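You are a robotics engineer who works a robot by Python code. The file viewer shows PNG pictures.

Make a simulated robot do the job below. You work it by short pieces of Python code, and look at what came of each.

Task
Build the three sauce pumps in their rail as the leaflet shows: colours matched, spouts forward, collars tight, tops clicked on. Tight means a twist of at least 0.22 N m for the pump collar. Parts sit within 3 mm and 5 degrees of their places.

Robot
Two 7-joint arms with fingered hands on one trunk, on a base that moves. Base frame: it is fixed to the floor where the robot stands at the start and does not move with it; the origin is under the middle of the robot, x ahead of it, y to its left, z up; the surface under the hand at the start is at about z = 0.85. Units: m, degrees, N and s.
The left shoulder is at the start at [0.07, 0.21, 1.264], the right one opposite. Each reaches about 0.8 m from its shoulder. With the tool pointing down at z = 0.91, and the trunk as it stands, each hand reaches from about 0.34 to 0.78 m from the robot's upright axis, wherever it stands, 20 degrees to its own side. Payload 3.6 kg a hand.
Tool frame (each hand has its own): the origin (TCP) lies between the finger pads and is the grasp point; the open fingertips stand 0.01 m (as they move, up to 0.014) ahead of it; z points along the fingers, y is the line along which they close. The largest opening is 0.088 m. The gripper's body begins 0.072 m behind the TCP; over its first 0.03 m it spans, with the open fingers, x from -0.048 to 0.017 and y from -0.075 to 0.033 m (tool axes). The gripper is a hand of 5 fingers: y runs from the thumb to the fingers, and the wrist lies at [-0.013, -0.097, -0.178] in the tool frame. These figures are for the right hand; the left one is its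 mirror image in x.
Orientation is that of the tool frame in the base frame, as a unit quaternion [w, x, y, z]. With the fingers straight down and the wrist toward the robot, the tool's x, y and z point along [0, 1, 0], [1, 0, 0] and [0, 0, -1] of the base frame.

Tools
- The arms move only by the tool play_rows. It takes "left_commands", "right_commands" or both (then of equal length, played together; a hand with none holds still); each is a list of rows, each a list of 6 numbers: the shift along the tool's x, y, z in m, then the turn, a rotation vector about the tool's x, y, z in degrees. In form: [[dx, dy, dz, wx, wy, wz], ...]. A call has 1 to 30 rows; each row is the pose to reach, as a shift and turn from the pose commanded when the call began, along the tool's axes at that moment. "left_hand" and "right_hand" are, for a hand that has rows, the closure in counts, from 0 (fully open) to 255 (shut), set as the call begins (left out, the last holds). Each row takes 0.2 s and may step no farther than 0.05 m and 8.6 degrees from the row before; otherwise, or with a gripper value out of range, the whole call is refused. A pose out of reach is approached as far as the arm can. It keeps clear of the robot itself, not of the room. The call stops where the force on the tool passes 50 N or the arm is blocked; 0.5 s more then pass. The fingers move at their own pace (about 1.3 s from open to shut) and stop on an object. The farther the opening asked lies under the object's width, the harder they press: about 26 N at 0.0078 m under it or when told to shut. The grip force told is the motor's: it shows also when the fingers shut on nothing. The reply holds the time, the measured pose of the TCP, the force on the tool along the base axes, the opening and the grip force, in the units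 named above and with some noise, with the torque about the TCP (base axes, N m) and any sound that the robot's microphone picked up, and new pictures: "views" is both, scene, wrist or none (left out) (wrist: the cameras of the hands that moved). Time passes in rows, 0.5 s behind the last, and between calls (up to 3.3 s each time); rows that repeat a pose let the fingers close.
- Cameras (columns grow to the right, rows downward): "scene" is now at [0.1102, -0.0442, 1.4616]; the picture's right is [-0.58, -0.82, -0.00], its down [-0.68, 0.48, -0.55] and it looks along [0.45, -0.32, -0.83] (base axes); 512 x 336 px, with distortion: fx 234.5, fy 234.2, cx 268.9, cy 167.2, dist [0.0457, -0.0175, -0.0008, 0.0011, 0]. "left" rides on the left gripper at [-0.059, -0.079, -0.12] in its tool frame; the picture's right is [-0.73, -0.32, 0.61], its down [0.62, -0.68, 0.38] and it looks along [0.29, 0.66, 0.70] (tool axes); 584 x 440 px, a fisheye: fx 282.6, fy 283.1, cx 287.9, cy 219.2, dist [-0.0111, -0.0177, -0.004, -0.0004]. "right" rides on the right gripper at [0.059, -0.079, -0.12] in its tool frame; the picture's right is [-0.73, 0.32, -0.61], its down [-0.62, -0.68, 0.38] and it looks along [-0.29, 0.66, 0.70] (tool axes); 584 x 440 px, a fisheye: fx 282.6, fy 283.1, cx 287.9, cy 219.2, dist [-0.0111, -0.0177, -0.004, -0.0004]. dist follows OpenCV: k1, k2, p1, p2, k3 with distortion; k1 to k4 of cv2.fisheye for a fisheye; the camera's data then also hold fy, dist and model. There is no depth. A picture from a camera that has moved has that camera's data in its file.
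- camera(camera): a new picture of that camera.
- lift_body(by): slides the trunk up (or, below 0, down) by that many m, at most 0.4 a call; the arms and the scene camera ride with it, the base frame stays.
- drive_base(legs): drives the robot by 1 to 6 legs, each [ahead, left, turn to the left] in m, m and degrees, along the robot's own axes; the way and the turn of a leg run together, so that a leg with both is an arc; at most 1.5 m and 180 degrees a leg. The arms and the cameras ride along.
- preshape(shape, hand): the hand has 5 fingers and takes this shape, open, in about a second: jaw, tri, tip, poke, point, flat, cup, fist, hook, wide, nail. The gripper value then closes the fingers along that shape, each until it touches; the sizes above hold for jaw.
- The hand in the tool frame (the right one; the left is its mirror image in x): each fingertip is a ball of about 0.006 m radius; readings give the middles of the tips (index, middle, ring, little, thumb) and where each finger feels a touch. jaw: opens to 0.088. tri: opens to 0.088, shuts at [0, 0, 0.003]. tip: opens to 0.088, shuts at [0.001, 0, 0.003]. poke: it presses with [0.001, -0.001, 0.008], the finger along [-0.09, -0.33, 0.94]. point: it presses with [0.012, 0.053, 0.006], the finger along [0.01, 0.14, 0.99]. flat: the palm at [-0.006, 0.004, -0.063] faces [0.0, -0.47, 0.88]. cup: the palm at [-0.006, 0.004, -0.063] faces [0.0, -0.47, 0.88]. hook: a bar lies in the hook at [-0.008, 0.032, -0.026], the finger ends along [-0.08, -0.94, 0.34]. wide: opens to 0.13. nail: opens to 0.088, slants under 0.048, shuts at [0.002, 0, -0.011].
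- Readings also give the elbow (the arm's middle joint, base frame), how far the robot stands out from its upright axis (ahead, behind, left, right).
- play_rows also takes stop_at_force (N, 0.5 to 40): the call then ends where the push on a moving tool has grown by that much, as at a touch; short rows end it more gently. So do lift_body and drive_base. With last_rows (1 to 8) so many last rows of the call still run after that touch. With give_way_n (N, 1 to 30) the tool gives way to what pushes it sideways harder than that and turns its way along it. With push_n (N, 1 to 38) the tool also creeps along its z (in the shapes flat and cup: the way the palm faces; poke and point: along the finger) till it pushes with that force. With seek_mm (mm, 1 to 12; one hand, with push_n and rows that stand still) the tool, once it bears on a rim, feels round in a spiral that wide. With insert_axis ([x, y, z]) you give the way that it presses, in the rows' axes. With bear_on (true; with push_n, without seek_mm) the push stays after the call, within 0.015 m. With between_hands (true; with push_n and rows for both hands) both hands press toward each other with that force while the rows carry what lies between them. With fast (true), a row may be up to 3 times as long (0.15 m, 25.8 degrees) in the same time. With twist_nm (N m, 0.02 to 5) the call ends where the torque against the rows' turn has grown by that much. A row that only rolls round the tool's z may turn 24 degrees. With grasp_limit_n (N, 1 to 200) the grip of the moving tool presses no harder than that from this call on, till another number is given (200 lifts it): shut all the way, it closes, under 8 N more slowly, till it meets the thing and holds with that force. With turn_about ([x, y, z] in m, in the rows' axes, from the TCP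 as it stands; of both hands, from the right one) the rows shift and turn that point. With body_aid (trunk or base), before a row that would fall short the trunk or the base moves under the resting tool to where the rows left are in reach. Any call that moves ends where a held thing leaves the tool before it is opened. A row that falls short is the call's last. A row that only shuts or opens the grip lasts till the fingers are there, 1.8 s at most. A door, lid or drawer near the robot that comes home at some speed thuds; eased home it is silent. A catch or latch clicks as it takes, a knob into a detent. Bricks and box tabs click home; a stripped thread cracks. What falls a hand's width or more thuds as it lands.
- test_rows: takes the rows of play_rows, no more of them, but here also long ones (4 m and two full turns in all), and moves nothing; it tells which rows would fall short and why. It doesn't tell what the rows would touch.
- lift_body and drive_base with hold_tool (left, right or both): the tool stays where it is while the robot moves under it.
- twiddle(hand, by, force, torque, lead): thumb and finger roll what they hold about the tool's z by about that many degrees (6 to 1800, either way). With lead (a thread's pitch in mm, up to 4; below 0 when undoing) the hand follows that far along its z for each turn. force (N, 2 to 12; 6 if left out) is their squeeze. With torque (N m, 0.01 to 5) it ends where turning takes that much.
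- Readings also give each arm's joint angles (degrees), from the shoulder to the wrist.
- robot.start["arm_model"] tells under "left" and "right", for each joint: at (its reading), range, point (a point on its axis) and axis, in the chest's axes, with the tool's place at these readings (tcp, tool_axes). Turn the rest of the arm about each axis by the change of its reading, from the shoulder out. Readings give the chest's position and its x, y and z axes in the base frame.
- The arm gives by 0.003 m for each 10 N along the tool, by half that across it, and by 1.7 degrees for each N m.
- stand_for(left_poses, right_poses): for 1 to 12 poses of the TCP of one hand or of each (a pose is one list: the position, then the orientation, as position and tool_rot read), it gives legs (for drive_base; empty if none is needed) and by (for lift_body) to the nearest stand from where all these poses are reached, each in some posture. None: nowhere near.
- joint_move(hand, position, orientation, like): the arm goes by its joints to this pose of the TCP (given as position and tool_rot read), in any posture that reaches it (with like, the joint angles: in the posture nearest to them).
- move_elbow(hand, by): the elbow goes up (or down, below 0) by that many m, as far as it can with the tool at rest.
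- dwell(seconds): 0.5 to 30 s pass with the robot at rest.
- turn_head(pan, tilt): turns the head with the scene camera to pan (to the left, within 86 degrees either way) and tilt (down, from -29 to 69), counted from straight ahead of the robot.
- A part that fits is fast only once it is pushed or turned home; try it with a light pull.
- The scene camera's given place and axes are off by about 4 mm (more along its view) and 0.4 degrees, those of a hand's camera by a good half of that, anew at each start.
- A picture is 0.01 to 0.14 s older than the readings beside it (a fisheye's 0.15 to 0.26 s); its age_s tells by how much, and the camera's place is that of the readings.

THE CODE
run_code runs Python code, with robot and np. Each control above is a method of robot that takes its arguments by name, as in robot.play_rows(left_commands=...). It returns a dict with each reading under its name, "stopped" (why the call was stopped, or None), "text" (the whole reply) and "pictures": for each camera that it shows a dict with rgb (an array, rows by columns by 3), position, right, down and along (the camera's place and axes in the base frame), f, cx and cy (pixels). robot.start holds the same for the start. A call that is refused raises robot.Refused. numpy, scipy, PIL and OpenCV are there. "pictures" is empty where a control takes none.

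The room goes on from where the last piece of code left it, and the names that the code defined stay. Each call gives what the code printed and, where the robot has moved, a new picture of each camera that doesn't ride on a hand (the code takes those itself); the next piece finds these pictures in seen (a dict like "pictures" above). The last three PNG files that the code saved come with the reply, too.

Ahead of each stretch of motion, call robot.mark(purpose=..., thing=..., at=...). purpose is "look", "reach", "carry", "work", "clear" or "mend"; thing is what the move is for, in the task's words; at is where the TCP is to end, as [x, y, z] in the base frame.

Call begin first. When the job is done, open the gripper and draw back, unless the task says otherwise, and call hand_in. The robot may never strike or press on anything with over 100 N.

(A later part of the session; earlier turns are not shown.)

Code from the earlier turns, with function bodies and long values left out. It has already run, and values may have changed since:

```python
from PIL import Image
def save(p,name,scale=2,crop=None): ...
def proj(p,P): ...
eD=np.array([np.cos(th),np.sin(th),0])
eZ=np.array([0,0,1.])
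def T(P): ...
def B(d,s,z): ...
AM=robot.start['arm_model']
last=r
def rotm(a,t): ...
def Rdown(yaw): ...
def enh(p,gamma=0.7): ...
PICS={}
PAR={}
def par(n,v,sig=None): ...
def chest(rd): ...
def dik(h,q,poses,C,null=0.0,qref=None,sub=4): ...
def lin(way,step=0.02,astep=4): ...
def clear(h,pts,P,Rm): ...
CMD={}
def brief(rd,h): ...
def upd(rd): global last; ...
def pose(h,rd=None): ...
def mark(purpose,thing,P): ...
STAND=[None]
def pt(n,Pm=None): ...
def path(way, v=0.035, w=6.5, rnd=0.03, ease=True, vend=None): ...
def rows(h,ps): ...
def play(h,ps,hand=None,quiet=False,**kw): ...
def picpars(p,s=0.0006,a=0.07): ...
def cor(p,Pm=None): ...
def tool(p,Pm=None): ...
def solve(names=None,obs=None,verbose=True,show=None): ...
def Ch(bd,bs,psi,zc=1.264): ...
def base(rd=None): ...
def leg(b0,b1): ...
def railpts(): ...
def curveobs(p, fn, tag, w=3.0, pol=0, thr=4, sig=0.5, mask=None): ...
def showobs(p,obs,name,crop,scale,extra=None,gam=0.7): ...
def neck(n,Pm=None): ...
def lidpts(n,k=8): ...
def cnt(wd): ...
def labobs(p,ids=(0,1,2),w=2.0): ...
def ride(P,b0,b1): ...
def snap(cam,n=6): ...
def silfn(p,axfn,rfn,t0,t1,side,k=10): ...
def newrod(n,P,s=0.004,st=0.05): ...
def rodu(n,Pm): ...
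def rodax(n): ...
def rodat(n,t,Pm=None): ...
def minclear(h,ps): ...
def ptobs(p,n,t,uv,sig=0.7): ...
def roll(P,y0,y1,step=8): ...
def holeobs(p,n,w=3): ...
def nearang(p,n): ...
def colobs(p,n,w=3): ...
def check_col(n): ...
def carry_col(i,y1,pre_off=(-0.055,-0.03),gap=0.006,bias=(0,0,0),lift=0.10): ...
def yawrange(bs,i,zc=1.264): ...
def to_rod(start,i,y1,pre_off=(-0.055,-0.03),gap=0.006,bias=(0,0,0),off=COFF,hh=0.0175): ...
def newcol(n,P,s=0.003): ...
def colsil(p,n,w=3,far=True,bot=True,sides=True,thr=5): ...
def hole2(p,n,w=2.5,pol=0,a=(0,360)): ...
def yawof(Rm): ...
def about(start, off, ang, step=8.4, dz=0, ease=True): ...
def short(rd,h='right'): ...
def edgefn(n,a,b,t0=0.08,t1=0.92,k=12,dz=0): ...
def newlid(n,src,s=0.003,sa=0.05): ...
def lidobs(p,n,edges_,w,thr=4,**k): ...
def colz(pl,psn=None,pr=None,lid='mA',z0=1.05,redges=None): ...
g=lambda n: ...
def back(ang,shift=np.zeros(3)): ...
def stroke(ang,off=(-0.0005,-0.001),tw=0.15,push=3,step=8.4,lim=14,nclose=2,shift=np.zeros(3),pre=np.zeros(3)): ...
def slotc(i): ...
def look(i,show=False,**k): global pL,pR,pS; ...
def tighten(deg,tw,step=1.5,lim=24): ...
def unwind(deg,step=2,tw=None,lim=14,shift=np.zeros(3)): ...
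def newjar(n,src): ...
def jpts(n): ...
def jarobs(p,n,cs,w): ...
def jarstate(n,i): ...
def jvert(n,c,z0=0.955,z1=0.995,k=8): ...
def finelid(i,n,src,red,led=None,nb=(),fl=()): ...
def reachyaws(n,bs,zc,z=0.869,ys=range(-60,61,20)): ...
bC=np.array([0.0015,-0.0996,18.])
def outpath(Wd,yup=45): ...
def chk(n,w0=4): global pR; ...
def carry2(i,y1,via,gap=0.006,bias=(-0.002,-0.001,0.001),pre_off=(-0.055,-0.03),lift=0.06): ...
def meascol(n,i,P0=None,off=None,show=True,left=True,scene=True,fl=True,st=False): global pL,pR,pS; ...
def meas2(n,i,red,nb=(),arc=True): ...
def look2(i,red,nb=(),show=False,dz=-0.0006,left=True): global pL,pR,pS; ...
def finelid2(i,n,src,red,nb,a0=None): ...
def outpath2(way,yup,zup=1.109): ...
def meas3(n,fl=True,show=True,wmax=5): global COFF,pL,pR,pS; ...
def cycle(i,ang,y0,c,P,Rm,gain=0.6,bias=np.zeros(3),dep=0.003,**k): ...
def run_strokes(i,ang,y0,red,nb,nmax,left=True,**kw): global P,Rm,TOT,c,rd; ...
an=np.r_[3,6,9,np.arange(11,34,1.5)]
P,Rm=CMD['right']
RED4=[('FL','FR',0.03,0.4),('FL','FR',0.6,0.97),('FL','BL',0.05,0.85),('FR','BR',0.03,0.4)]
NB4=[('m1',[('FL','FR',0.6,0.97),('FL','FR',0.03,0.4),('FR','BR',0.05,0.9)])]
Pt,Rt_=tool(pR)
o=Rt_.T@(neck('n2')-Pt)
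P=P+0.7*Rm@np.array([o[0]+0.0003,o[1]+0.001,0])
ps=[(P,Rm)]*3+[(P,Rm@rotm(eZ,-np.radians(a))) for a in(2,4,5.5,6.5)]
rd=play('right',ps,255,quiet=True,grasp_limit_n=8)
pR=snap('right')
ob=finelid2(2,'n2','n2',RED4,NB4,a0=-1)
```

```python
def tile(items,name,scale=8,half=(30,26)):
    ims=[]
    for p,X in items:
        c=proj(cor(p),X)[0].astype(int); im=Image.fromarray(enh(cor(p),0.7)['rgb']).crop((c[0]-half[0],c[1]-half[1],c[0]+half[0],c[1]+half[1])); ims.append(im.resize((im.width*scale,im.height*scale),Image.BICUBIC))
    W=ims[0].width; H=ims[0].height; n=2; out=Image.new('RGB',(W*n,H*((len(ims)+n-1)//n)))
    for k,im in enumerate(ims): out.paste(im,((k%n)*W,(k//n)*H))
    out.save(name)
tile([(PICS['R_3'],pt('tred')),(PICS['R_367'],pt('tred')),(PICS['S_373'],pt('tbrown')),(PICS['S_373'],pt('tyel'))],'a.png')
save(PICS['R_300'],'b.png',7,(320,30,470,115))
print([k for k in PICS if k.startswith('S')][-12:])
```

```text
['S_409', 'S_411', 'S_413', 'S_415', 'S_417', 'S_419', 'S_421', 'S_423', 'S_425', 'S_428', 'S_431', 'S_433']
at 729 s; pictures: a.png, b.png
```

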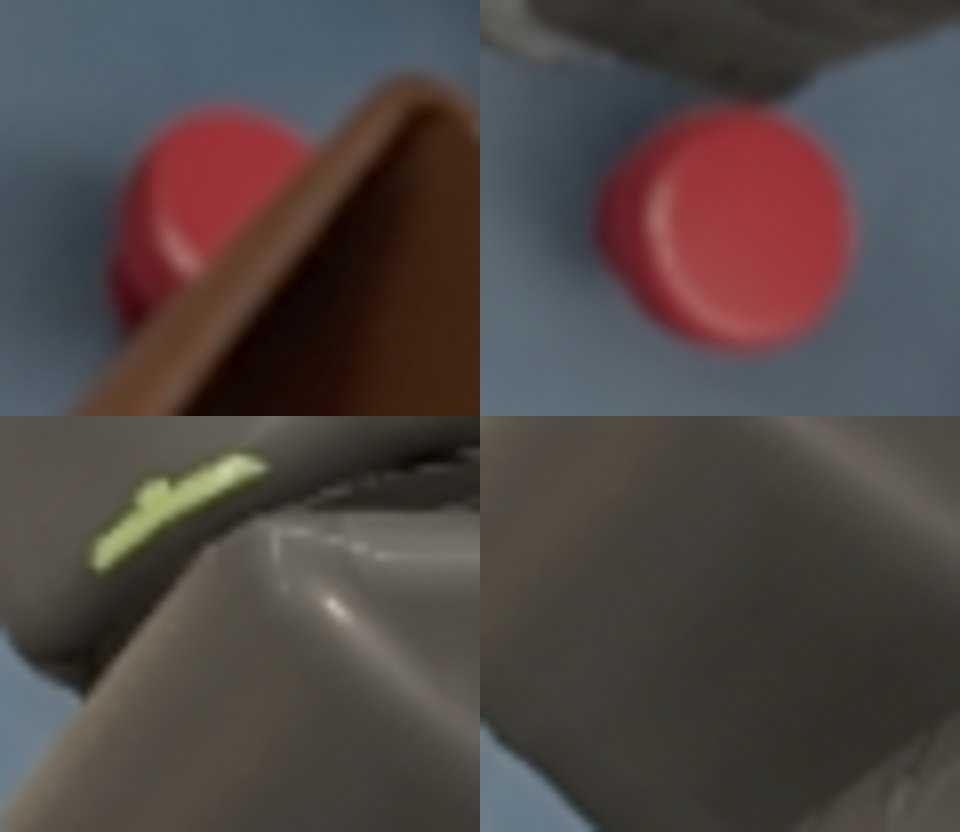

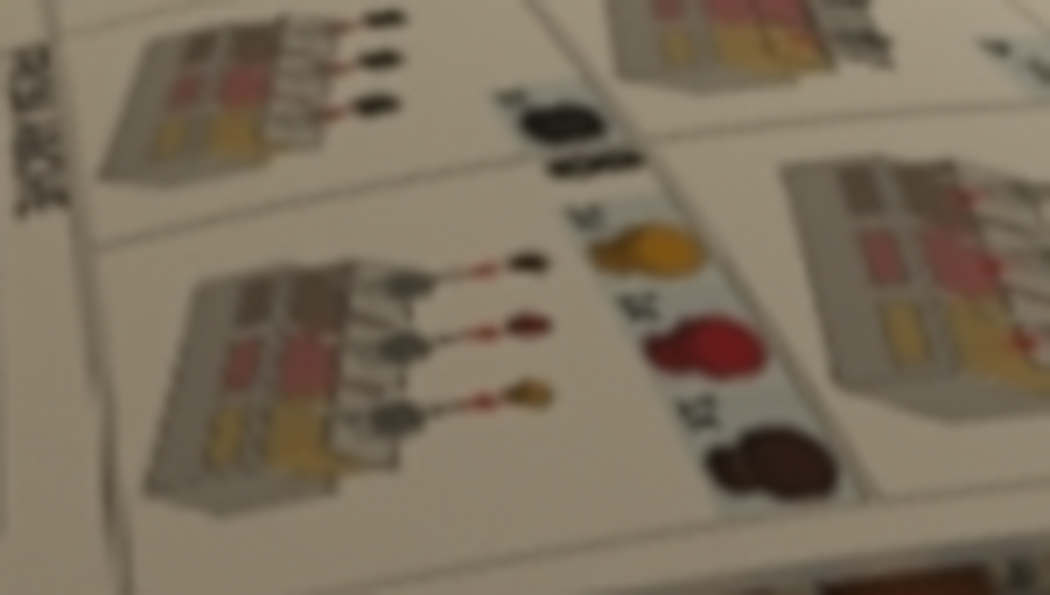

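```python
qR=np.array(last['right_joint angles']); C=chest(last)
def simp(q,ps,C,name):
    o=dik('right',q,ps,C); Q=np.array([x[0] for x in o]); lo,hi=np.array(AM['right']['range']).T
    cl=[clear('right',x[2],*p) for x,p in zip(o,ps)]
    print(name,len(ps),'err',round(max(x[1] for x in o),3),'end',Q[-1].round(0),'margin',np.minimum(Q-lo,hi-Q).min(0).round(0),'min|q6|',np.abs(Q[:,5]).min().round(0),'maxstep',np.abs(np.diff(Q,axis=0)).max().round(0),{k:min(c[k] for c in cl) for k in cl[0]}); return Q[-1]
for y in(-10,10,30):
    G=pt('tyel').copy(); G[2]=0.88
    ps1=outpath2([(B(0.70,-0.22,1.109),Rdown(35)),(B(0.62,-0.40,1.07),Rdown(0.5*35+0.5*y)),(B(0.38,-0.60,0.98),Rdown(y)),(G+0.06*eZ,Rdown(y)),(G,Rdown(y))],38)
    q=simp(qR,ps1,C,'tyel %d'%y)
    top=pt('r2')+0.03*eZ
    ps3=path([(G,Rdown(y)),(G+0.06*eZ,Rdown(y)),(B(0.60,-0.42,1.07),Rdown(0.5*y+25)),(B(0.70,-0.24,1.115),Rdown(50)),(top,Rdown(55))]); q=simp(q,ps3,C,'  carry')
for i,ys in((1,(20,35,50)),(0,(20,35))):
    for y in ys:
        top=pt('r%d'%i)+0.03*eZ; ps3=path([(B(0.60,-0.42,1.07),Rdown(30)),(top+B(-0.06,-0.03,0),Rdown(y)),(top,Rdown(y)),(top-0.05*eZ,Rdown(y))]); simp(np.array([67,92,-74,105,70,-49,32.]),ps3,C,'slot%d %d'%(i,y))
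```

```text
tyel -10 29 err 0.0 end [  86.  145. -133.  129.   23.  -23.   53.] margin [ 81.   1.  14.   6.  85.  17. 116.] min|q6| 22.0 maxstep 9.0 {'shelf': (0.03, 'wrist'), 'leaf': (0.095, 'cam'), 'wall': (0.063, 'fing')}
  carry 23 err 0.0 end [ 85.  31. -64.  50.  84. -70. -19.] margin [ 85.   1.  17.   5.  80.  11. 116.] min|q6| 22.0 maxstep 10.0 {'shelf': (0.017, 'wrist'), 'leaf': (0.108, 'upper'), 'wall': (0.07, 'fing')}
tyel 10 29 err 0.0 end [  77.  139. -130.  123.   70.   -7.   -2.] margin [ 81.   6.  17.  12.  78.  17. 141.] min|q6| 5.0 maxstep 13.0 {'shelf': (0.03, 'wrist'), 'leaf': (0.095, 'fore'), 'wall': (0.063, 'fing')}
  carry 23 err 0.0 end [ 90.  32. -76.  50.  93. -65. -19.] margin [ 80.   7.  20.  10.  71.  16. 153.] min|q6| 2.0 maxstep 14.0 {'shelf': (0.017, 'wrist'), 'leaf': (0.12, 'cam'), 'wall': (0.07, 'fing')}
tyel 30 29 err 0.0 end [  91.  144. -128.  116.  109.  -31.  -61.] margin [ 79.   0.  19.  19.  53.  18. 111.] min|q6| 31.0 maxstep 9.0 {'shelf': (0.03, 'wrist'), 'leaf': (0.095, 'fore'), 'wall': (0.063, 'fing')}
  carry 23 err 0.0 end [ 88.  32. -72.  50.  89. -67. -19.] margin [ 81.   0.  22.  16.  53.  14. 112.] min|q6| 30.0 maxstep 9.0 {'shelf': (0.017, 'wrist'), 'leaf': (0.119, 'upper'), 'wall': (0.07, 'fing')}
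slot1 20 15 err 0.0 end [ 84.  15. -73.  47.  56. -65.  34.] margin [ 82.  38.  74.  34.  85.   3. 126.] min|q6| 57.0 maxstep 13.0 {'shelf': (0.007, 'wrist'), 'leaf': (0.051, 'upper'), 'wall': (0.067, 'fing')}
slot1 35 15 err 0.0 end [ 84.  16. -72.  45.  66. -61.  14.] margin [ 82.  39.  75.  35.  84.   9. 142.] min|q6| 57.0 maxstep 14.0 {'shelf': (0.011, 'wrist'), 'leaf': (0.053, 'upper'), 'wall': (0.068, 'fing')}
slot1 50 15 err 0.0 end [ 85.  14. -69.  36.  78. -60. -11.] margin [ 82.  37.  77.  34.  84.  13. 153.] min|q6| 57.0 maxstep 15.0 {'shelf': (0.018, 'wrist'), 'leaf': (0.054, 'upper'), 'wall': (0.072, 'fing')}
slot0 20 18 err 0.017 end [ 86.  -6. -67.  23.  48. -61.  32.] margin [ 78.  17.  73.  21.  85.   2. 123.] min|q6| 57.0 maxstep 27.0 {'shelf': (0.004, 'wrist'), 'leaf': (0.063, 'upper'), 'wall': (0.078, 'fing')}
slot0 35 18 err 0.018 end [ 88.  -3. -80.  24.  71. -55.  15.] margin [ 78.  19.  67.  22.  85.   8. 136.] min|q6| 55.0 maxstep 27.0 {'shelf': (0.007, 'wrist'), 'leaf': (0.068, 'upper'), 'wall': (0.079, 'fing')}
at 729 s; pictures: none, as the robot has not moved
```

```python
def tours(bs,zc,ys={'tyel':(20,35),'tred':(-10,10),'tbrown':(20,35)},yp={2:60,1:60,0:48}):
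    C=Ch(*bs,zc); print('=====',bs,zc)
    for n,i in(('tyel',2),('tred',1),('tbrown',0)):
        for y in ys[n]:
            G=pt(n).copy(); G[2]=0.88; W=(B(0.58,-0.42,1.07),Rdown(35))
            q0=dik('right',np.array([60,98,-70,105,95,-45,-10.]),[W]*3,C)[-1][0]
            q=simp(q0,path([W,(G+0.07*eZ,Rdown(y)),(G,Rdown(y))]),C,'%s %d'%(n,y))
        top=pt('r%d'%i)+0.03*eZ; yy=yp[i]
        ps3=path([(G,Rdown(y)),(G+0.06*eZ,Rdown(y)),W,(B(0.65,top_s(i),1.09),Rdown(yy)),(top+B(-0.04,-0.025,0),Rdown(yy)),(top,Rdown(yy))])+lin([(top,Rdown(yy)),(top-0.06*eZ,Rdown(yy))]); simp(q,ps3,C,'    slot%d'%i)
top_s=lambda i:T(pt('r%d'%i))[1]-0.10
tours((0.0015,-0.0996,18),1.28); tours((0.0015,-0.0996,22),1.28)
```

```text
===== (0.0015, -0.0996, 18) 1.28
tyel 20 14 err 0.0 end [  96.  135. -133.   92.  132.  -32.  -78.] margin [74. 10. 14. 34. 32. 38. 94.] min|q6| 26.0 maxstep 7.0 {'shelf': (0.063, 'wrist'), 'leaf': (0.129, 'cam'), 'wall': (0.236, 'fing')}
tyel 35 14 err 0.0 end [  96.  130. -134.   85.  139.  -42.  -95.] margin [74. 14. 13. 37. 25. 37. 77.] min|q6| 32.0 maxstep 8.0 {'shelf': (0.063, 'wrist'), 'leaf': (0.13, 'cam'), 'wall': (0.236, 'fing')}
    slot2 27 err 0.0 end [ 73.  38. -58.  48.  89. -67. -40.] margin [77. 15. 17. 37. 25.  9. 78.] min|q6| 31.0 maxstep 10.0 {'shelf': (0.017, 'wrist'), 'leaf': (0.067, 'upper'), 'wall': (0.073, 'fing')}
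tred -10 11 err 0.0 end [ 45.  79. -83.  57. 102. -18.   4.] margin [110.  51.  64.  45.  62.  37. 156.] min|q6| 18.0 maxstep 6.0 {'shelf': (0.063, 'wrist'), 'leaf': (0.129, 'cam'), 'wall': (0.189, 'fing')}
tred 10 10 err 0.0 end [ 44.  75. -80.  44. 146. -29. -57.] margin [110.  51.  64.  42.  18.  37. 115.] min|q6| 29.0 maxstep 9.0 {'shelf': (0.063, 'wrist'), 'leaf': (0.132, 'cam'), 'wall': (0.184, 'fing')}
    slot1 26 err 0.0 end [ 79.  26. -70.  43.  91. -60. -32.] margin [ 85.  49.  62.  41.  21.  15. 119.] min|q6| 29.0 maxstep 12.0 {'shelf': (0.018, 'wrist'), 'leaf': (0.061, 'upper'), 'wall': (0.076, 'fing')}
tbrown 20 13 err 0.0 end [  97.  119. -136.   82.  143.  -30.  -80.] margin [73. 24. 11. 40. 21. 38. 92.] min|q6| 28.0 maxstep 7.0 {'shelf': (0.063, 'wrist'), 'leaf': (0.13, 'cam'), 'wall': (0.233, 'fing')}
tbrown 35 13 err 0.0 end [  97.  114. -139.   74.  154.  -41.  -99.] margin [73. 28.  8. 42. 10. 38. 73.] min|q6| 34.0 maxstep 9.0 {'shelf': (0.063, 'wrist'), 'leaf': (0.132, 'cam'), 'wall': (0.233, 'fing')}
    slot0 31 err 0.0 end [ 78.  10. -62.  36.  68. -58.  -9.] margin [78. 29. 14. 34. 12. 13. 75.] min|q6| 33.0 maxstep 14.0 {'shelf': (0.017, 'wrist'), 'leaf': (0.05, 'upper'), 'wall': (0.083, 'fing')}
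===== (0.0015, -0.0996, 22) 1.28
tyel 20 14 err 0.0 end [  98.  141. -131.   90.  129.  -35.  -79.] margin [72.  4. 16. 34. 34. 41. 93.] min|q6| 28.0 maxstep 6.0 {'shelf': (0.063, 'wrist'), 'leaf': (0.129, 'cam'), 'wall': (0.236, 'fing')}
tyel 35 14 err 0.0 end [  99.  137. -132.   84.  135.  -46.  -95.] margin [71.  8. 15. 36. 29. 33. 77.] min|q6| 33.0 maxstep 8.0 {'shelf': (0.063, 'wrist'), 'leaf': (0.13, 'cam'), 'wall': (0.236, 'fing')}
    slot2 27 err 0.0 end [ 71.  46. -59.  55.  91. -66. -38.] margin [74.  9. 18. 37. 29.  9. 79.] min|q6| 32.0 maxstep 9.0 {'shelf': (0.017, 'wrist'), 'leaf': (0.073, 'upper'), 'wall': (0.073, 'fing')}
tred -10 11 err 0.0 end [ 44.  83. -89.  59. 116. -13.  -4.] margin [110.  44.  58.  44.  48.  41. 153.] min|q6| 13.0 maxstep 7.0 {'shelf': (0.063, 'wrist'), 'leaf': (0.129, 'cam'), 'wall': (0.189, 'fing')}
tred 10 10 err 0.0 end [ 39.  79. -84.  45. 160. -28. -65.] margin [105.  44.  50.  43.   2.  41. 107.] min|q6| 27.0 maxstep 13.0 {'shelf': (0.063, 'wrist'), 'leaf': (0.132, 'cam'), 'wall': (0.184, 'fing')}
    slot1 26 err 0.0 end [ 73.  33. -60.  51.  83. -63. -28.] margin [ 91.  44.  61.  42.   7.  12. 110.] min|q6| 28.0 maxstep 10.0 {'shelf': (0.018, 'wrist'), 'leaf': (0.044, 'upper'), 'wall': (0.076, 'fing')}
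tbrown 20 13 err 0.0 end [ 100.  127. -135.   80.  138.  -33.  -79.] margin [70. 18. 12. 40. 26. 41. 93.] min|q6| 30.0 maxstep 6.0 {'shelf': (0.063, 'wrist'), 'leaf': (0.13, 'cam'), 'wall': (0.233, 'fing')}
tbrown 35 13 err 0.0 end [ 101.  122. -137.   72.  145.  -45.  -96.] margin [69. 22. 10. 42. 19. 34. 76.] min|q6| 35.0 maxstep 8.0 {'shelf': (0.063, 'wrist'), 'leaf': (0.132, 'cam'), 'wall': (0.233, 'fing')}
    slot0 31 err 0.0 end [ 75.  19. -61.  47.  65. -60.  -4.] margin [73. 23. 14. 38. 19. 12. 78.] min|q6| 33.0 maxstep 12.0 {'shelf': (0.017, 'wrist'), 'leaf': (0.043, 'upper'), 'wall': (0.083, 'fing')}
at 729 s; pictures: none, as the robot has not moved
```

```python
b0=base(); zc0=last['chest position'][2]; zcC=1.285
Wc=(B(0.54,-0.45,1.06),Rdown(30)); Wd=ride((Wc[0]+(zc0-zcC)*eZ,Wc[1]),bC,b0); print(T(Wd[0]),yawof(Wd[1]))
ps1=outpath2([(B(0.705,-0.215,1.109),Rdown(40)),(B(0.63,-0.39,1.07),Rdown(36)),Wd],40); print(len(ps1),minclear('right',ps1))
mark('clear','third collar, tight on the caramel pump',Wd[0])
rd=play('right',ps1,cnt(0.060),quiet=True); short(rd)
if not rd['stopped']:
    mark('reach','yellow pump top',pt('tyel'))
    rd=upd(robot.lift_body(by=zcC-last['chest position'][2],hold_tool='left')); print(rd['stopped'])
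    rd=upd(robot.drive_base(legs=[leg(base(),bC)],hold_tool='left')); print(rd['stopped'],base()); brief(rd,'right'); brief(rd,'left')
    CMD['right']=pose('right'); CMD['left']=pose('left')
    STAND[0]='stG'; par('stG.x',0,0.002); par('stG.y',0,0.002); par('stG.a',0,0.003)
    pR=snap('right'); pS=snap('scene'); pL=snap('left'); save(pS,'a.png',2); save(pL,'b.png',4,(170,0,400,200))
```

```text
[ 0.5539 -0.5412  1.0183] 32.0
20 (0.03, np.float64(6.823303779135778e-05), np.float64(18.058122084500035))
t=734.8 stop=None pos=[ 0.5489 -0.5408  1.0197] yaw=31.8 z=[ 0.001  0.002 -1.   ] F=[-0.4  0.3 -0.2] M=[0.02 0.01 0.01] w=0.0607 ff=0.1 q=[74.1, 105.3, -86.2, 107.6, 99.0, -41.2, -13.8] (0.111, 'wrist') []
None
None [-0.0024 -0.0982 18.1   ]
t=739.2 stop=None right pos=[ 0.535  -0.4495  1.0591] y=[ 0.87   0.494 -0.001] z=[-0.002  0.001 -1.   ] F=[ 0.8  0.2 -0.5] M=[ 0.04 -0.03 -0.01] w=0.0607 ff=0.0
   q [75.9, 105.2, -88.0, 107.5, 98.5, -41.3, -13.7] elbow [ 0.176 -0.58   1.301] chest [-0.0361 -0.0926  1.2862] {'shelf': (0.082, 'wrist'), 'leaf': (0.136, 'cam'), 'wall': (0.268, 'fing')}
t=739.2 stop=None left pos=[0.5444 0.2455 1.0732] y=[ 0.663 -0.749  0.001] z=[-0.004 -0.005 -1.   ] F=[-0.6  0.3  0. ] M=[0.01 0.01 0.02] w=0.0606 ff=0.0
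   q [85.3, 37.9, -88.3, 68.2, 111.9, -58.6, -43.7] elbow [0.196 0.363 1.266] chest [-0.0361 -0.0926  1.2862] {'shelf': (0.057, 'wrist'), 'leaf': (0.127, 'hand'), 'wall': (0.263, 'fing')}
at 739 s; pictures: scene, a.png, b.png
```

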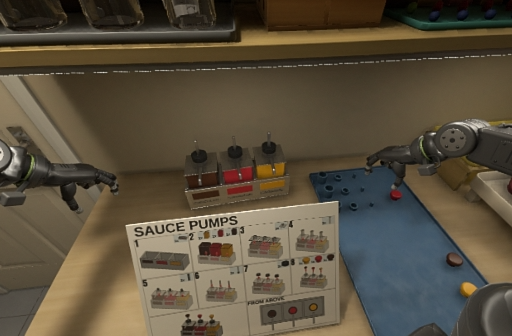

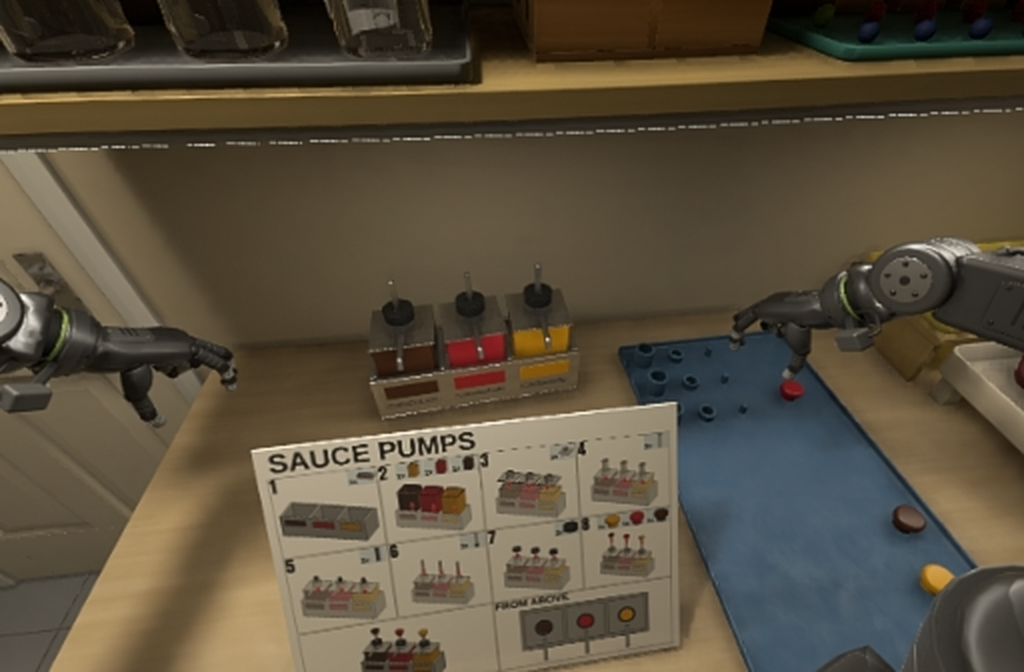

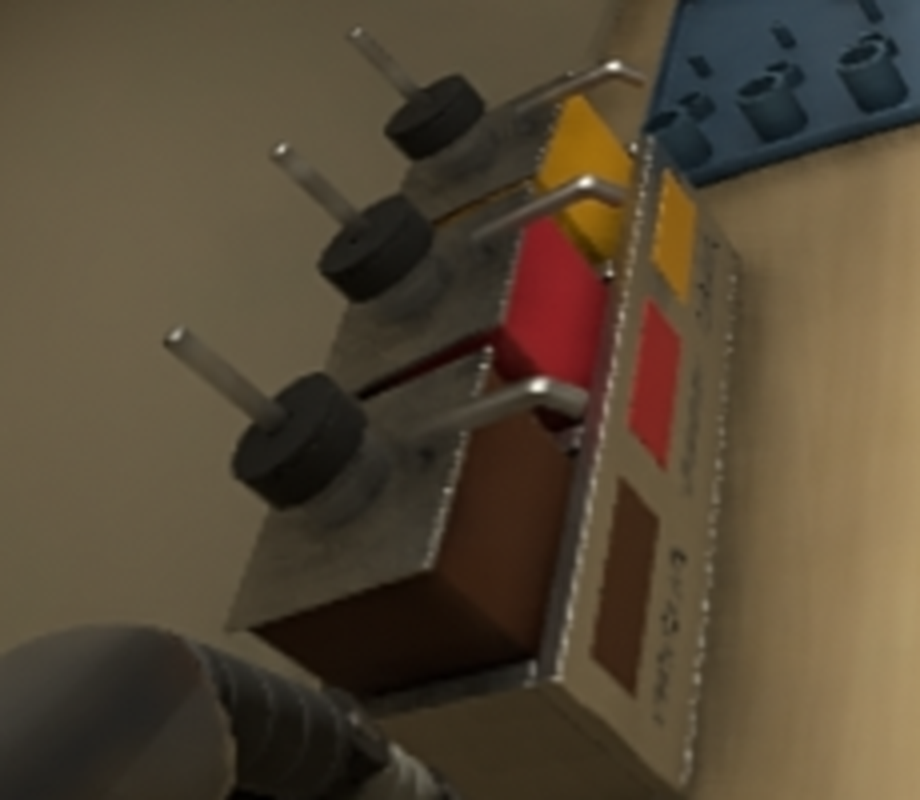

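```python
save(pR,'c.png',2)
showobs(pS,[],'a.png',(175,120,300,215),8,extra=np.vstack([railpts()]+[pt('r%d'%i)[None] for i in range(3)]))
showobs(pL,[],'b.png',(195,0,370,190),5.5,extra=np.vstack([railpts()]+[pt('r%d'%i)[None] for i in range(3)]))
```

```text
at 739 s; pictures: c.png, a.png, b.png
```

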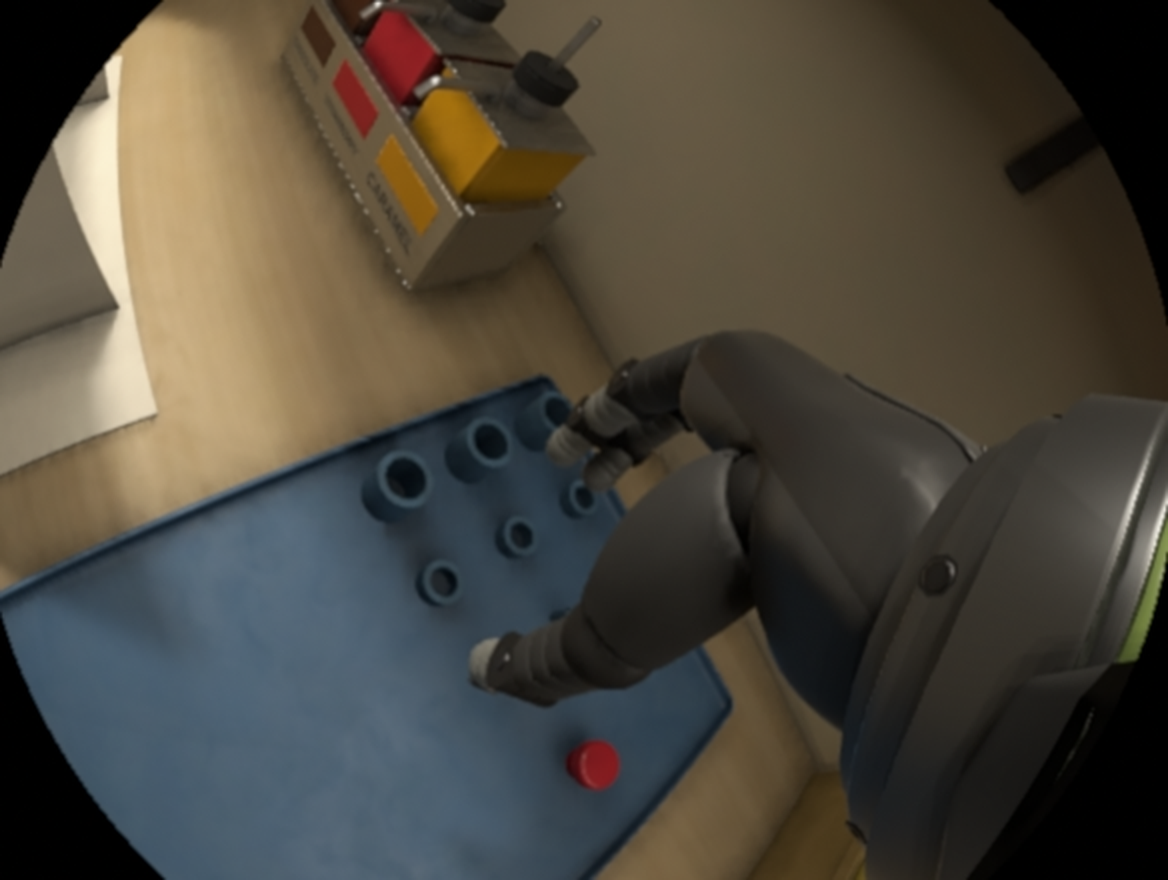

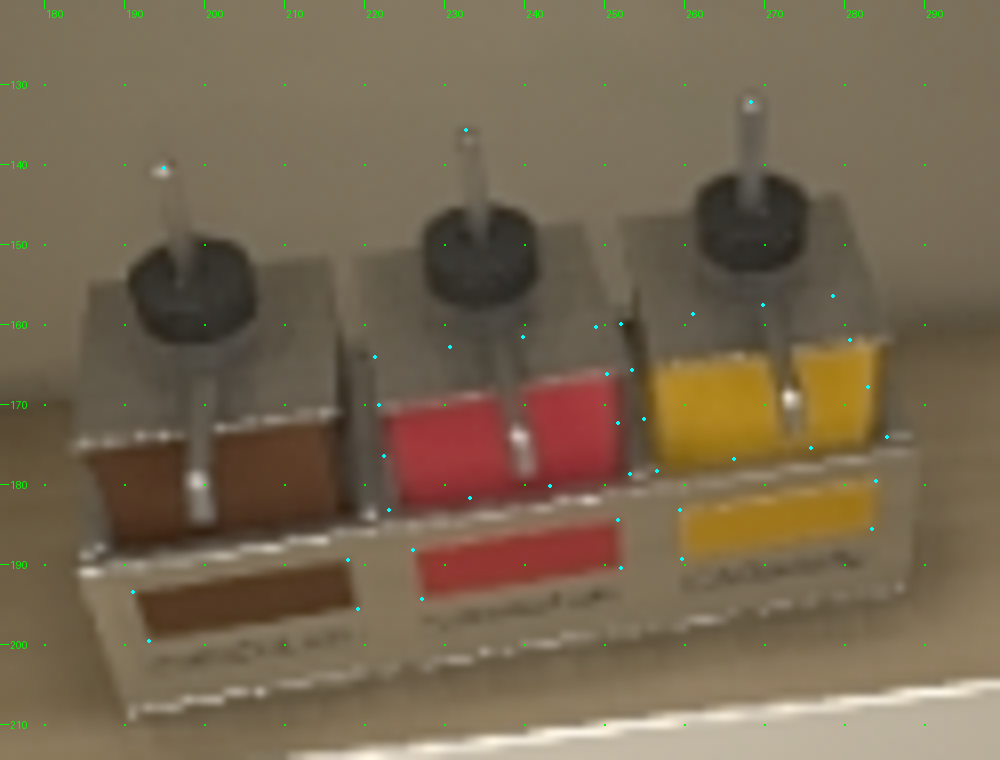

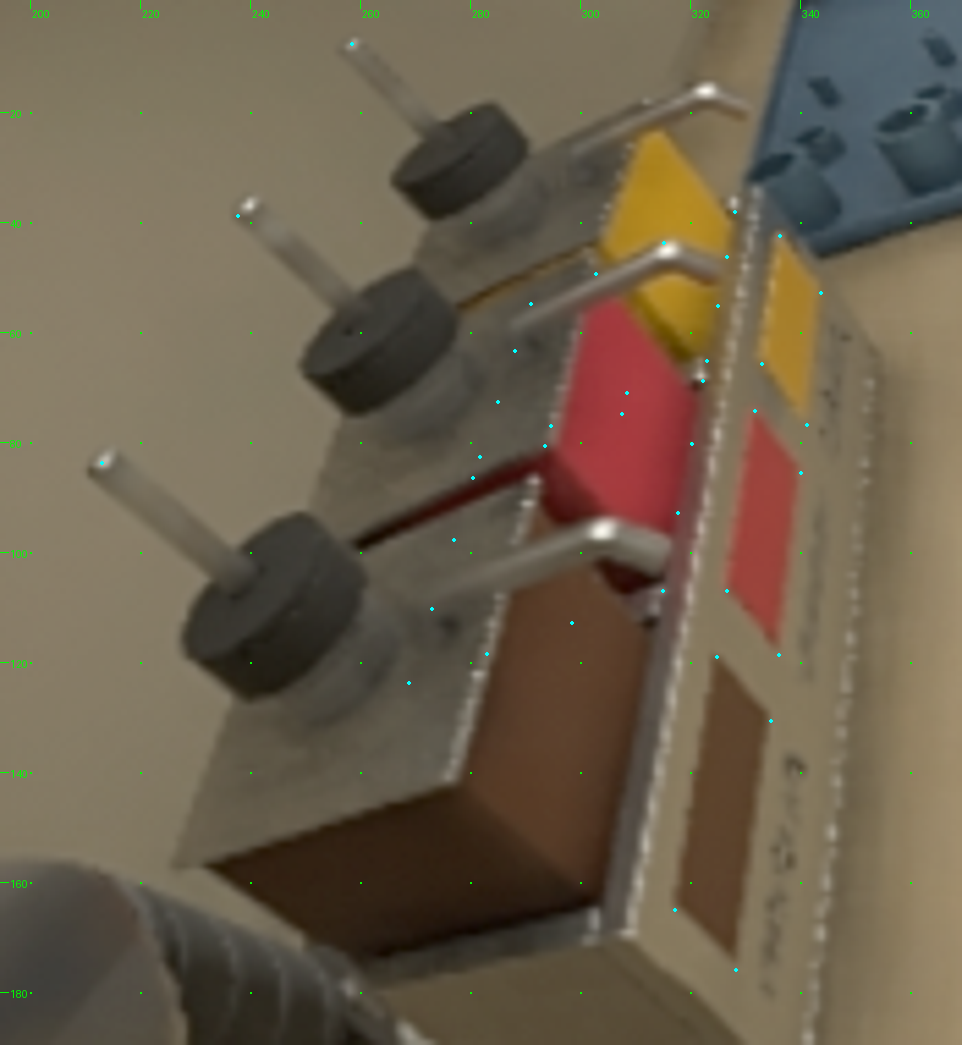

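```python
for w in(2,1.5):
    ob0=labobs(pS,w=w)+labobs(pL,w=w)+labobs(pR,w=w); ob0=[o for o in ob0 if len(o[2])]
    solve(['stG.x','stG.y','stG.a']+picpars(pS)+picpars(pL)+picpars(pR),ob0,verbose=w<2)
G_S,G_L,G_R=pS,pL,pR
def rodobs(p,n,w,t0=0.004,t1=0.04,thr=3):
    return [o for o in[curveobs(p,silfn(p,rodax(n),lambda Pm:Pm['pl.r'],t0,t1,sd,12),n+'s%d'%sd,w=w,pol=0,thr=thr,sig=0.4) for sd in(1,-1)] if len(o[2])]
picksL=[(213.2,83.4),(239.5,36.8),(258.9,7.4)]; picksS=[(194.7,140.3),(233.0,136.1),(268.3,132.0)]
obs_all=[]
for i in range(3):
    n='u%d'%i; ns=newrod(n,pt('r%d'%i),0.003,0.03); par(n+'.z',1.0918,0.0005)
    base_=[ptobs(pL,n,0,picksL[i],0.7),ptobs(pS,n,0,picksS[i],0.5)]; solve(ns,base_,verbose=False)
    for w in(1.5,1.2):
        ob=base_+rodobs(pL,n,w)+rodobs(pS,n,1.0)+(rodobs(pR,n,2.0) if i==2 else []); solve(ns,ob,verbose=w<1.3)
    obs_all+=ob; print('   tip-neck',T(pt(n)-neck('m%d'%i)).round(4),'at collar',T(rodat(n,0.05)-neck('m%d'%i)).round(4))
showobs(pL,obs_all,'b.png',(200,0,300,125),8); showobs(pS,obs_all,'a.png',(185,125,285,165),11); showobs(pR,obs_all,'c.png',(250,0,320,60),12)
```

```text
S_436:lab0=0.11 S_436:lab1=0.16 S_436:lab2=0.25 L_437:lab0=0.17 L_437:lab1=0.20 L_437:lab2=0.30 R_435:lab0=0.13 R_435:lab1=0.24 R_435:lab2=0.37
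stG.x=0.0002(0.5); stG.y=0.0012(0.7); stG.a=-0.0008(1.0)
L_437:pt=0.58 S_436:pt=0.28 L_437:u0s1=0.24 L_437:u0s-1=0.23 S_436:u0s1=0.41 S_436:u0s-1=0.27
u0.d=0.7254(0.5); u0.s=0.0398(0.4); u0.z=1.0916(0.4); u0.td=-0.0211(18.0); u0.ts=0.0267(14.2)
   tip-neck [ 0.001  -0.0004  0.0562] at collar [-0.0001  0.0009  0.0063]
L_437:pt=0.64 S_436:pt=0.04 L_437:u1s1=0.16 L_437:u1s-1=0.17 S_436:u1s1=0.24 S_436:u1s-1=0.21
u1.d=0.7331(0.5); u1.s=-0.0703(0.4); u1.z=1.0917(0.5); u1.td=-0.0024(17.1); u1.ts=-0.0082(15.8)
   tip-neck [-0.0003 -0.0019  0.0562] at collar [-0.0004 -0.0023  0.0062]
L_437:pt=0.80 S_436:pt=0.08 L_437:u2s1=0.29 L_437:u2s-1=0.26 S_436:u2s1=0.52 S_436:u2s-1=0.32 R_435:u2s1=0.19 R_435:u2s-1=0.22
u2.d=0.7406(0.3); u2.s=-0.1790(0.3); u2.z=1.0917(0.5); u2.td=0.0165(11.9); u2.ts=0.0141(11.0)
   tip-neck [-0.0011 -0.0019  0.0563] at collar [-0.0002 -0.0012  0.0063]
at 739 s; pictures: b.png, a.png, c.png
```

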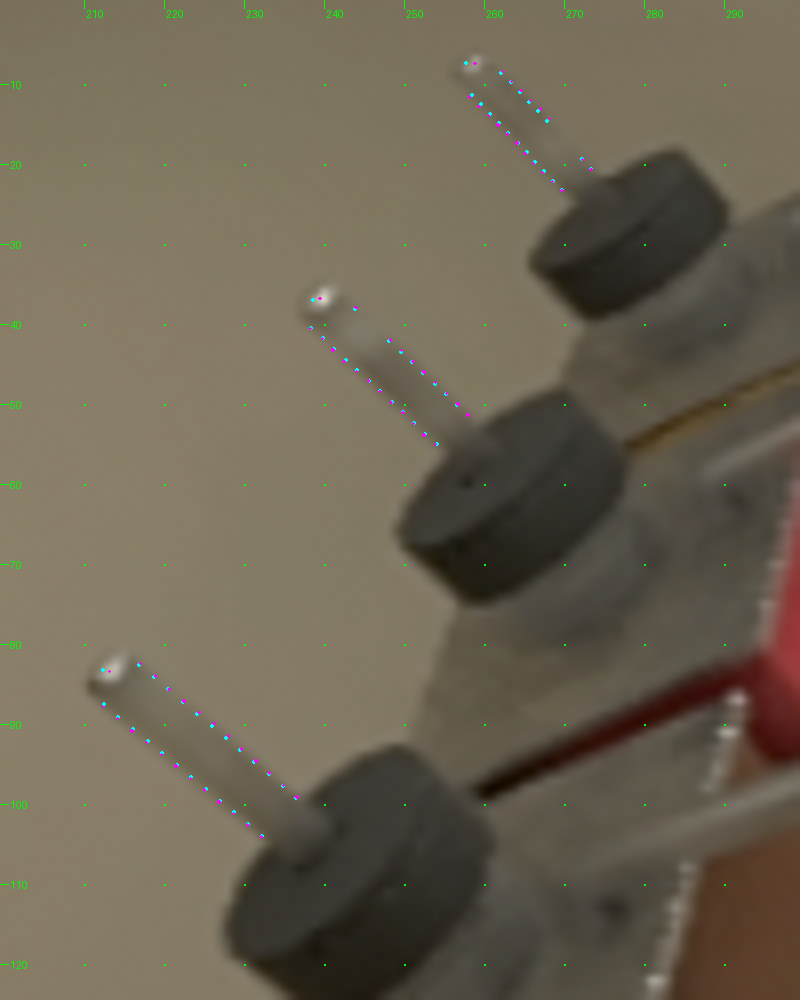

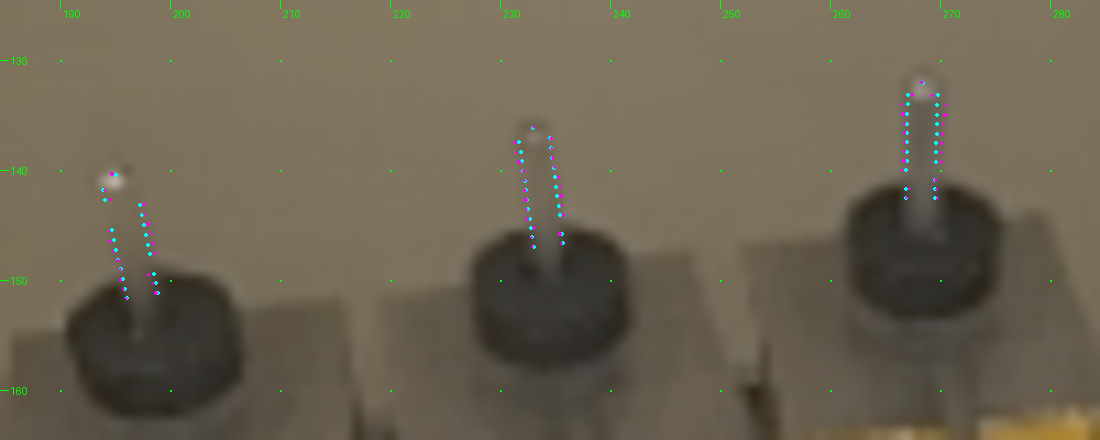

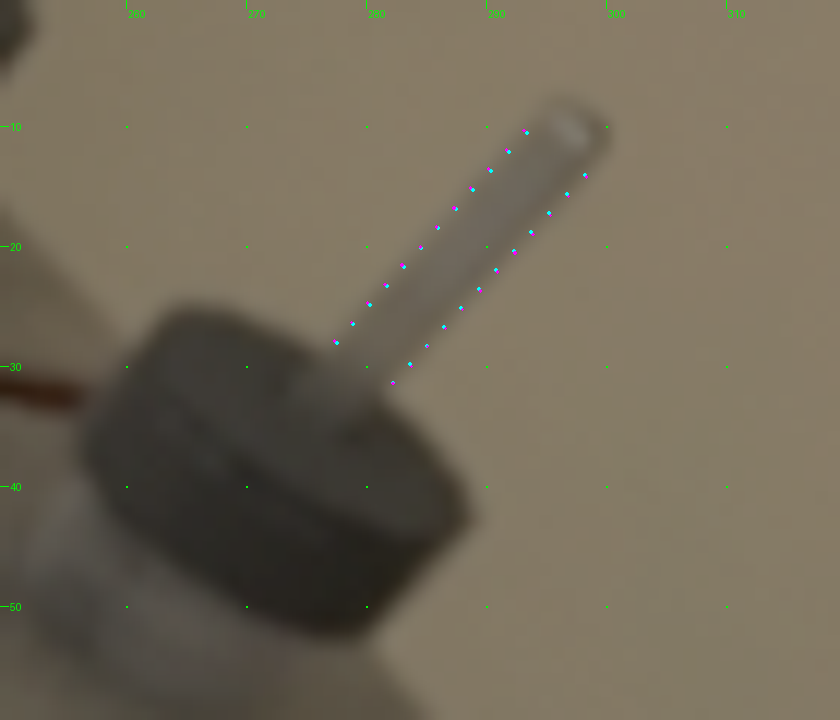

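```python
par('top.R',0.017,0.003); par('top.t',0.008,0.003); par('top.rs',0.009,0.003); par('top.h',0.026,0.004)
def topaxis(n,Pm):
    if n+'.td' in Pm: return rodu(n,Pm)
    return -eZ
def topcirc(n,dfn,rfn,a0,a1,k):
    t=np.radians(np.linspace(a0,a1,k))[:,None]
    def f(Pm):
        u=topaxis(n,Pm); a=eD-(eD@u)*u; a/=np.linalg.norm(a); b=np.cross(a,u)
        return pt(n,Pm)+dfn(Pm)*u+rfn(Pm)*(np.cos(t)*a+np.sin(t)*b), -np.sin(t)*a+np.cos(t)*b
    return f
def topobs(p,n,w,stem=25,thr=5,near=(35,85),far=(95,265),sides=False):
    a=nearang(p,n); R_=lambda Pm:Pm['top.R']
    ob=[]
    if far: ob+=[curveobs(p,topcirc(n,lambda Pm:0.0012,lambda Pm:Pm['top.R']-0.0004,a+far[0],a+far[1],18),n+'far',w=w,pol=0,thr=thr)]
    if near: ob+=[curveobs(p,topcirc(n,lambda Pm:Pm['top.t'],R_,a+sg*near[0],a+sg*near[1],7),n+'low',w=w,pol=0,thr=thr) for sg in(1,-1)]
    if stem: ob+=[curveobs(p,topcirc(n,lambda Pm:Pm['top.h'],lambda Pm:Pm['top.rs'],a-stem,a+stem,7),n+'stem',w=w,pol=0,thr=thr)]
    if sides: ob+=[curveobs(p,silfn(p,lambda Pm:(pt(n,Pm),topaxis(n,Pm)),lambda Pm:Pm['top.rs'],*sides,sd,6),n+'ss%d'%sd,w=w,pol=0,thr=thr) for sd in(1,-1)]
    return [o for o in ob if len(o[2])]
ns=newcol('tred',pt('tred'),0.004)
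floor=(None,lambda Pm:Pm['tred.z']-Pm['top.h']-0.8557,None,None,0.0004,'floor')
pics=[PICS['R_367'],PICS['R_368'],G_R]
for w in(4,2.5,1.5):
    ob=topobs(pics[0],'tred',w,stem=45,near=(50,88))+topobs(pics[1],'tred',w,stem=0,near=(0,88))+topobs(pics[2],'tred',w,stem=40,near=(50,88))
    solve(ns+['top.R','top.t','top.rs','top.h']+sum([picpars(p) for p in pics],[]),ob+[floor],verbose=w<2)
for p,nm in zip(pics,'abc'):
    c=proj(cor(p),pt('tred'))[0].astype(int); h=45 if nm=='b' else 24
    showobs(p,ob,nm+'.png',(int(c[0]-h),int(c[1]-h),int(c[0]+h),int(c[1]+h)),360/h)
```

```text
R_367:tredfar=0.38 R_367:tredlow=0.58 R_367:tredlow=0.33 R_367:tredstem=0.15 R_368:tredfar=0.49 R_368:tredlow=0.53 R_368:tredlow=0.46 R_435:tredfar=0.29 R_435:tredlow=0.74 R_435:tredlow=0.12 R_435:tredstem=0.19 -:floor=0.00
tred.d=0.6199(0.4); tred.s=-0.6092(0.4); tred.z=0.8828(0.9); top.R=0.0165(0.1); top.t=0.0121(0.9); top.rs=0.0103(0.6); top.h=0.0271(0.9)
at 739 s; pictures: a.png, b.png, c.png
```

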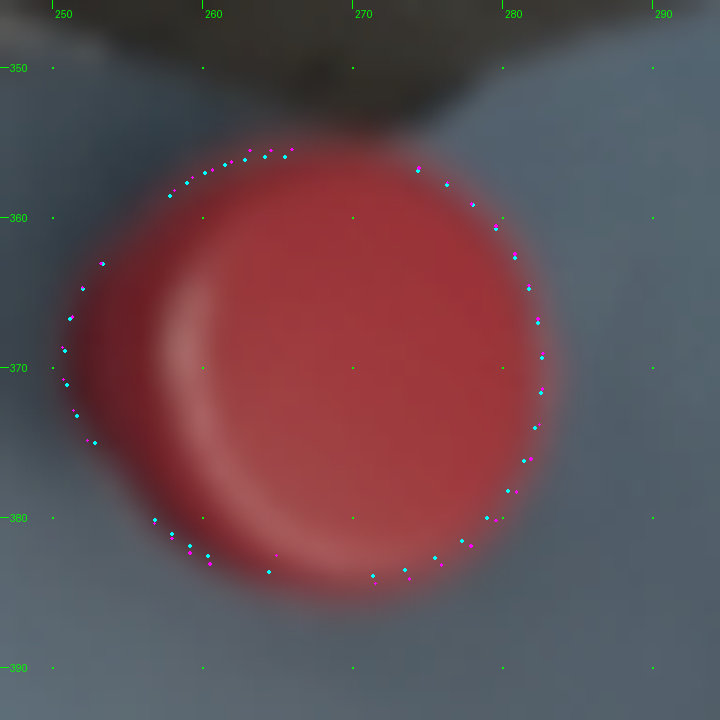

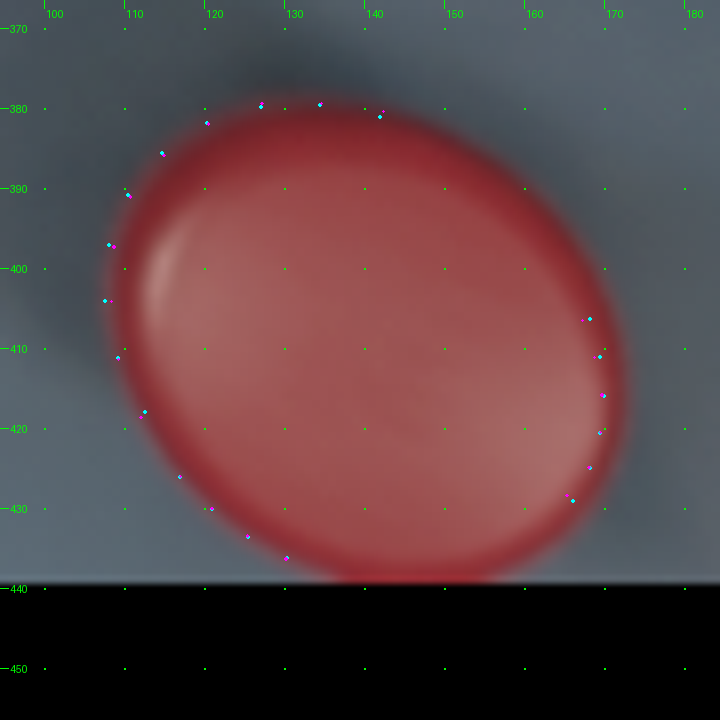

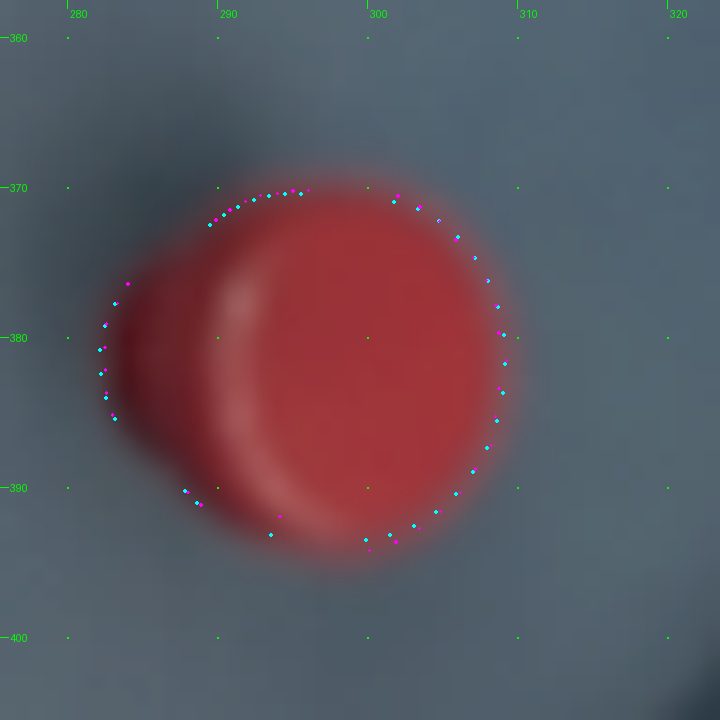

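```python
for n in('tbrown','tyel'):
    ns=newcol(n,pt(n),0.004); par(n+'.z',0.8828,0.0003)
    for w in(2,1.5):
        ob=topobs(G_S,n,w,stem=0,near=(20,88),far=(95,265) if n=='tbrown' else (170,265)); solve(ns,ob,verbose=w<2)
y=15; Rg=Rdown(y); G=pt('tbrown')+0.03*eZ
mark('reach','brown pump top',pt('tbrown')-0.004*eZ)
ps2=path([CMD['right'],(G+0.045*eZ,Rg),(G,Rg)],v=0.035,vend=0.006)
simp(np.array(last['right_joint angles']),ps2+[(G-0.034*eZ,Rg)],chest(last),'in'); t_=robot.test_rows(right_commands=rows('right',ps2+[(G-0.034*eZ,Rg)]))['text']; print(t_[:100])
if t_.startswith('every'):
    rd=play('right',ps2,cnt(0.046),quiet=True); short(rd); print(rd['right_fingertips'])
    pR=snap('right'); ns=newcol('tbrown',pt('tbrown'),0.003); par('tbrown.z',0.8828,0.0008)
    for w in(6,3,2):
        ob=topobs(pR,'tbrown',w,stem=0,near=(0,88),far=(95,265)); solve(ns,ob,verbose=w<3)
    P,Rm=tool(pR); print('in tool',(Rm.T@(pt('tbrown')-P)).round(4),T(P))
    showobs(pR,ob,'a.png',(190,230,300,340),9); save(pR,'b.png',2)
```

```text
S_436:tbrownfar=0.28 S_436:tbrownlow=1.18 S_436:tbrownlow=0.52
tbrown.d=0.3826(0.5); tbrown.s=-0.6374(0.6); tbrown.z=0.8828(0.3)
S_436:tyelfar=0.14 S_436:tyellow=1.02
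tyel.d=0.3041(0.4); tyel.s=-0.6189(0.7); tyel.z=0.8828(0.3)
in 12 err 0.0 end [ 106.  124. -137.   83.  126.  -30.  -65.] margin [ 64.  20.  10.  36.  38.  41. 107.] min|q6| 30.0 maxstep 8.0 {'shelf': (0.093, 'wrist'), 'leaf': (0.143, 'cam'), 'wall': (0.277, 'fing')}
every row is in reach
right fingertips at the last pose, as now bent (base frame): [[0.14, -0.734, 0
t=741.9 stop=None pos=[ 0.3827 -0.6364  0.9125] yaw=15.0 z=[ 0.002  0.004 -1.   ] F=[-0.6  0.6 -0.3] M=[-0.02  0.01 -0.04] w=0.0453 ff=0.1 q=[97.9, 125.9, -128.1, 87.8, 124.5, -31.4, -60.9] (0.293, 'cam') []
[[0.0069, 0.029, 0.0033], [-0.0074, 0.0286, 0.003], [-0.0214, -0.0059, -0.0462], [-0.0304, -0.007, -0.052], [-0.0003, -0.0304, 0.002]]
R_438:tbrownlow=0.91 R_438:tbrownlow=0.86
tbrown.d=0.3856(0.4); tbrown.s=-0.6400(0.2); tbrown.z=0.8827(0.8)
in tool [-0.0055  0.0022  0.0304] [ 0.382  -0.6353  0.9131]
at 742 s; pictures: scene, a.png, b.png
```

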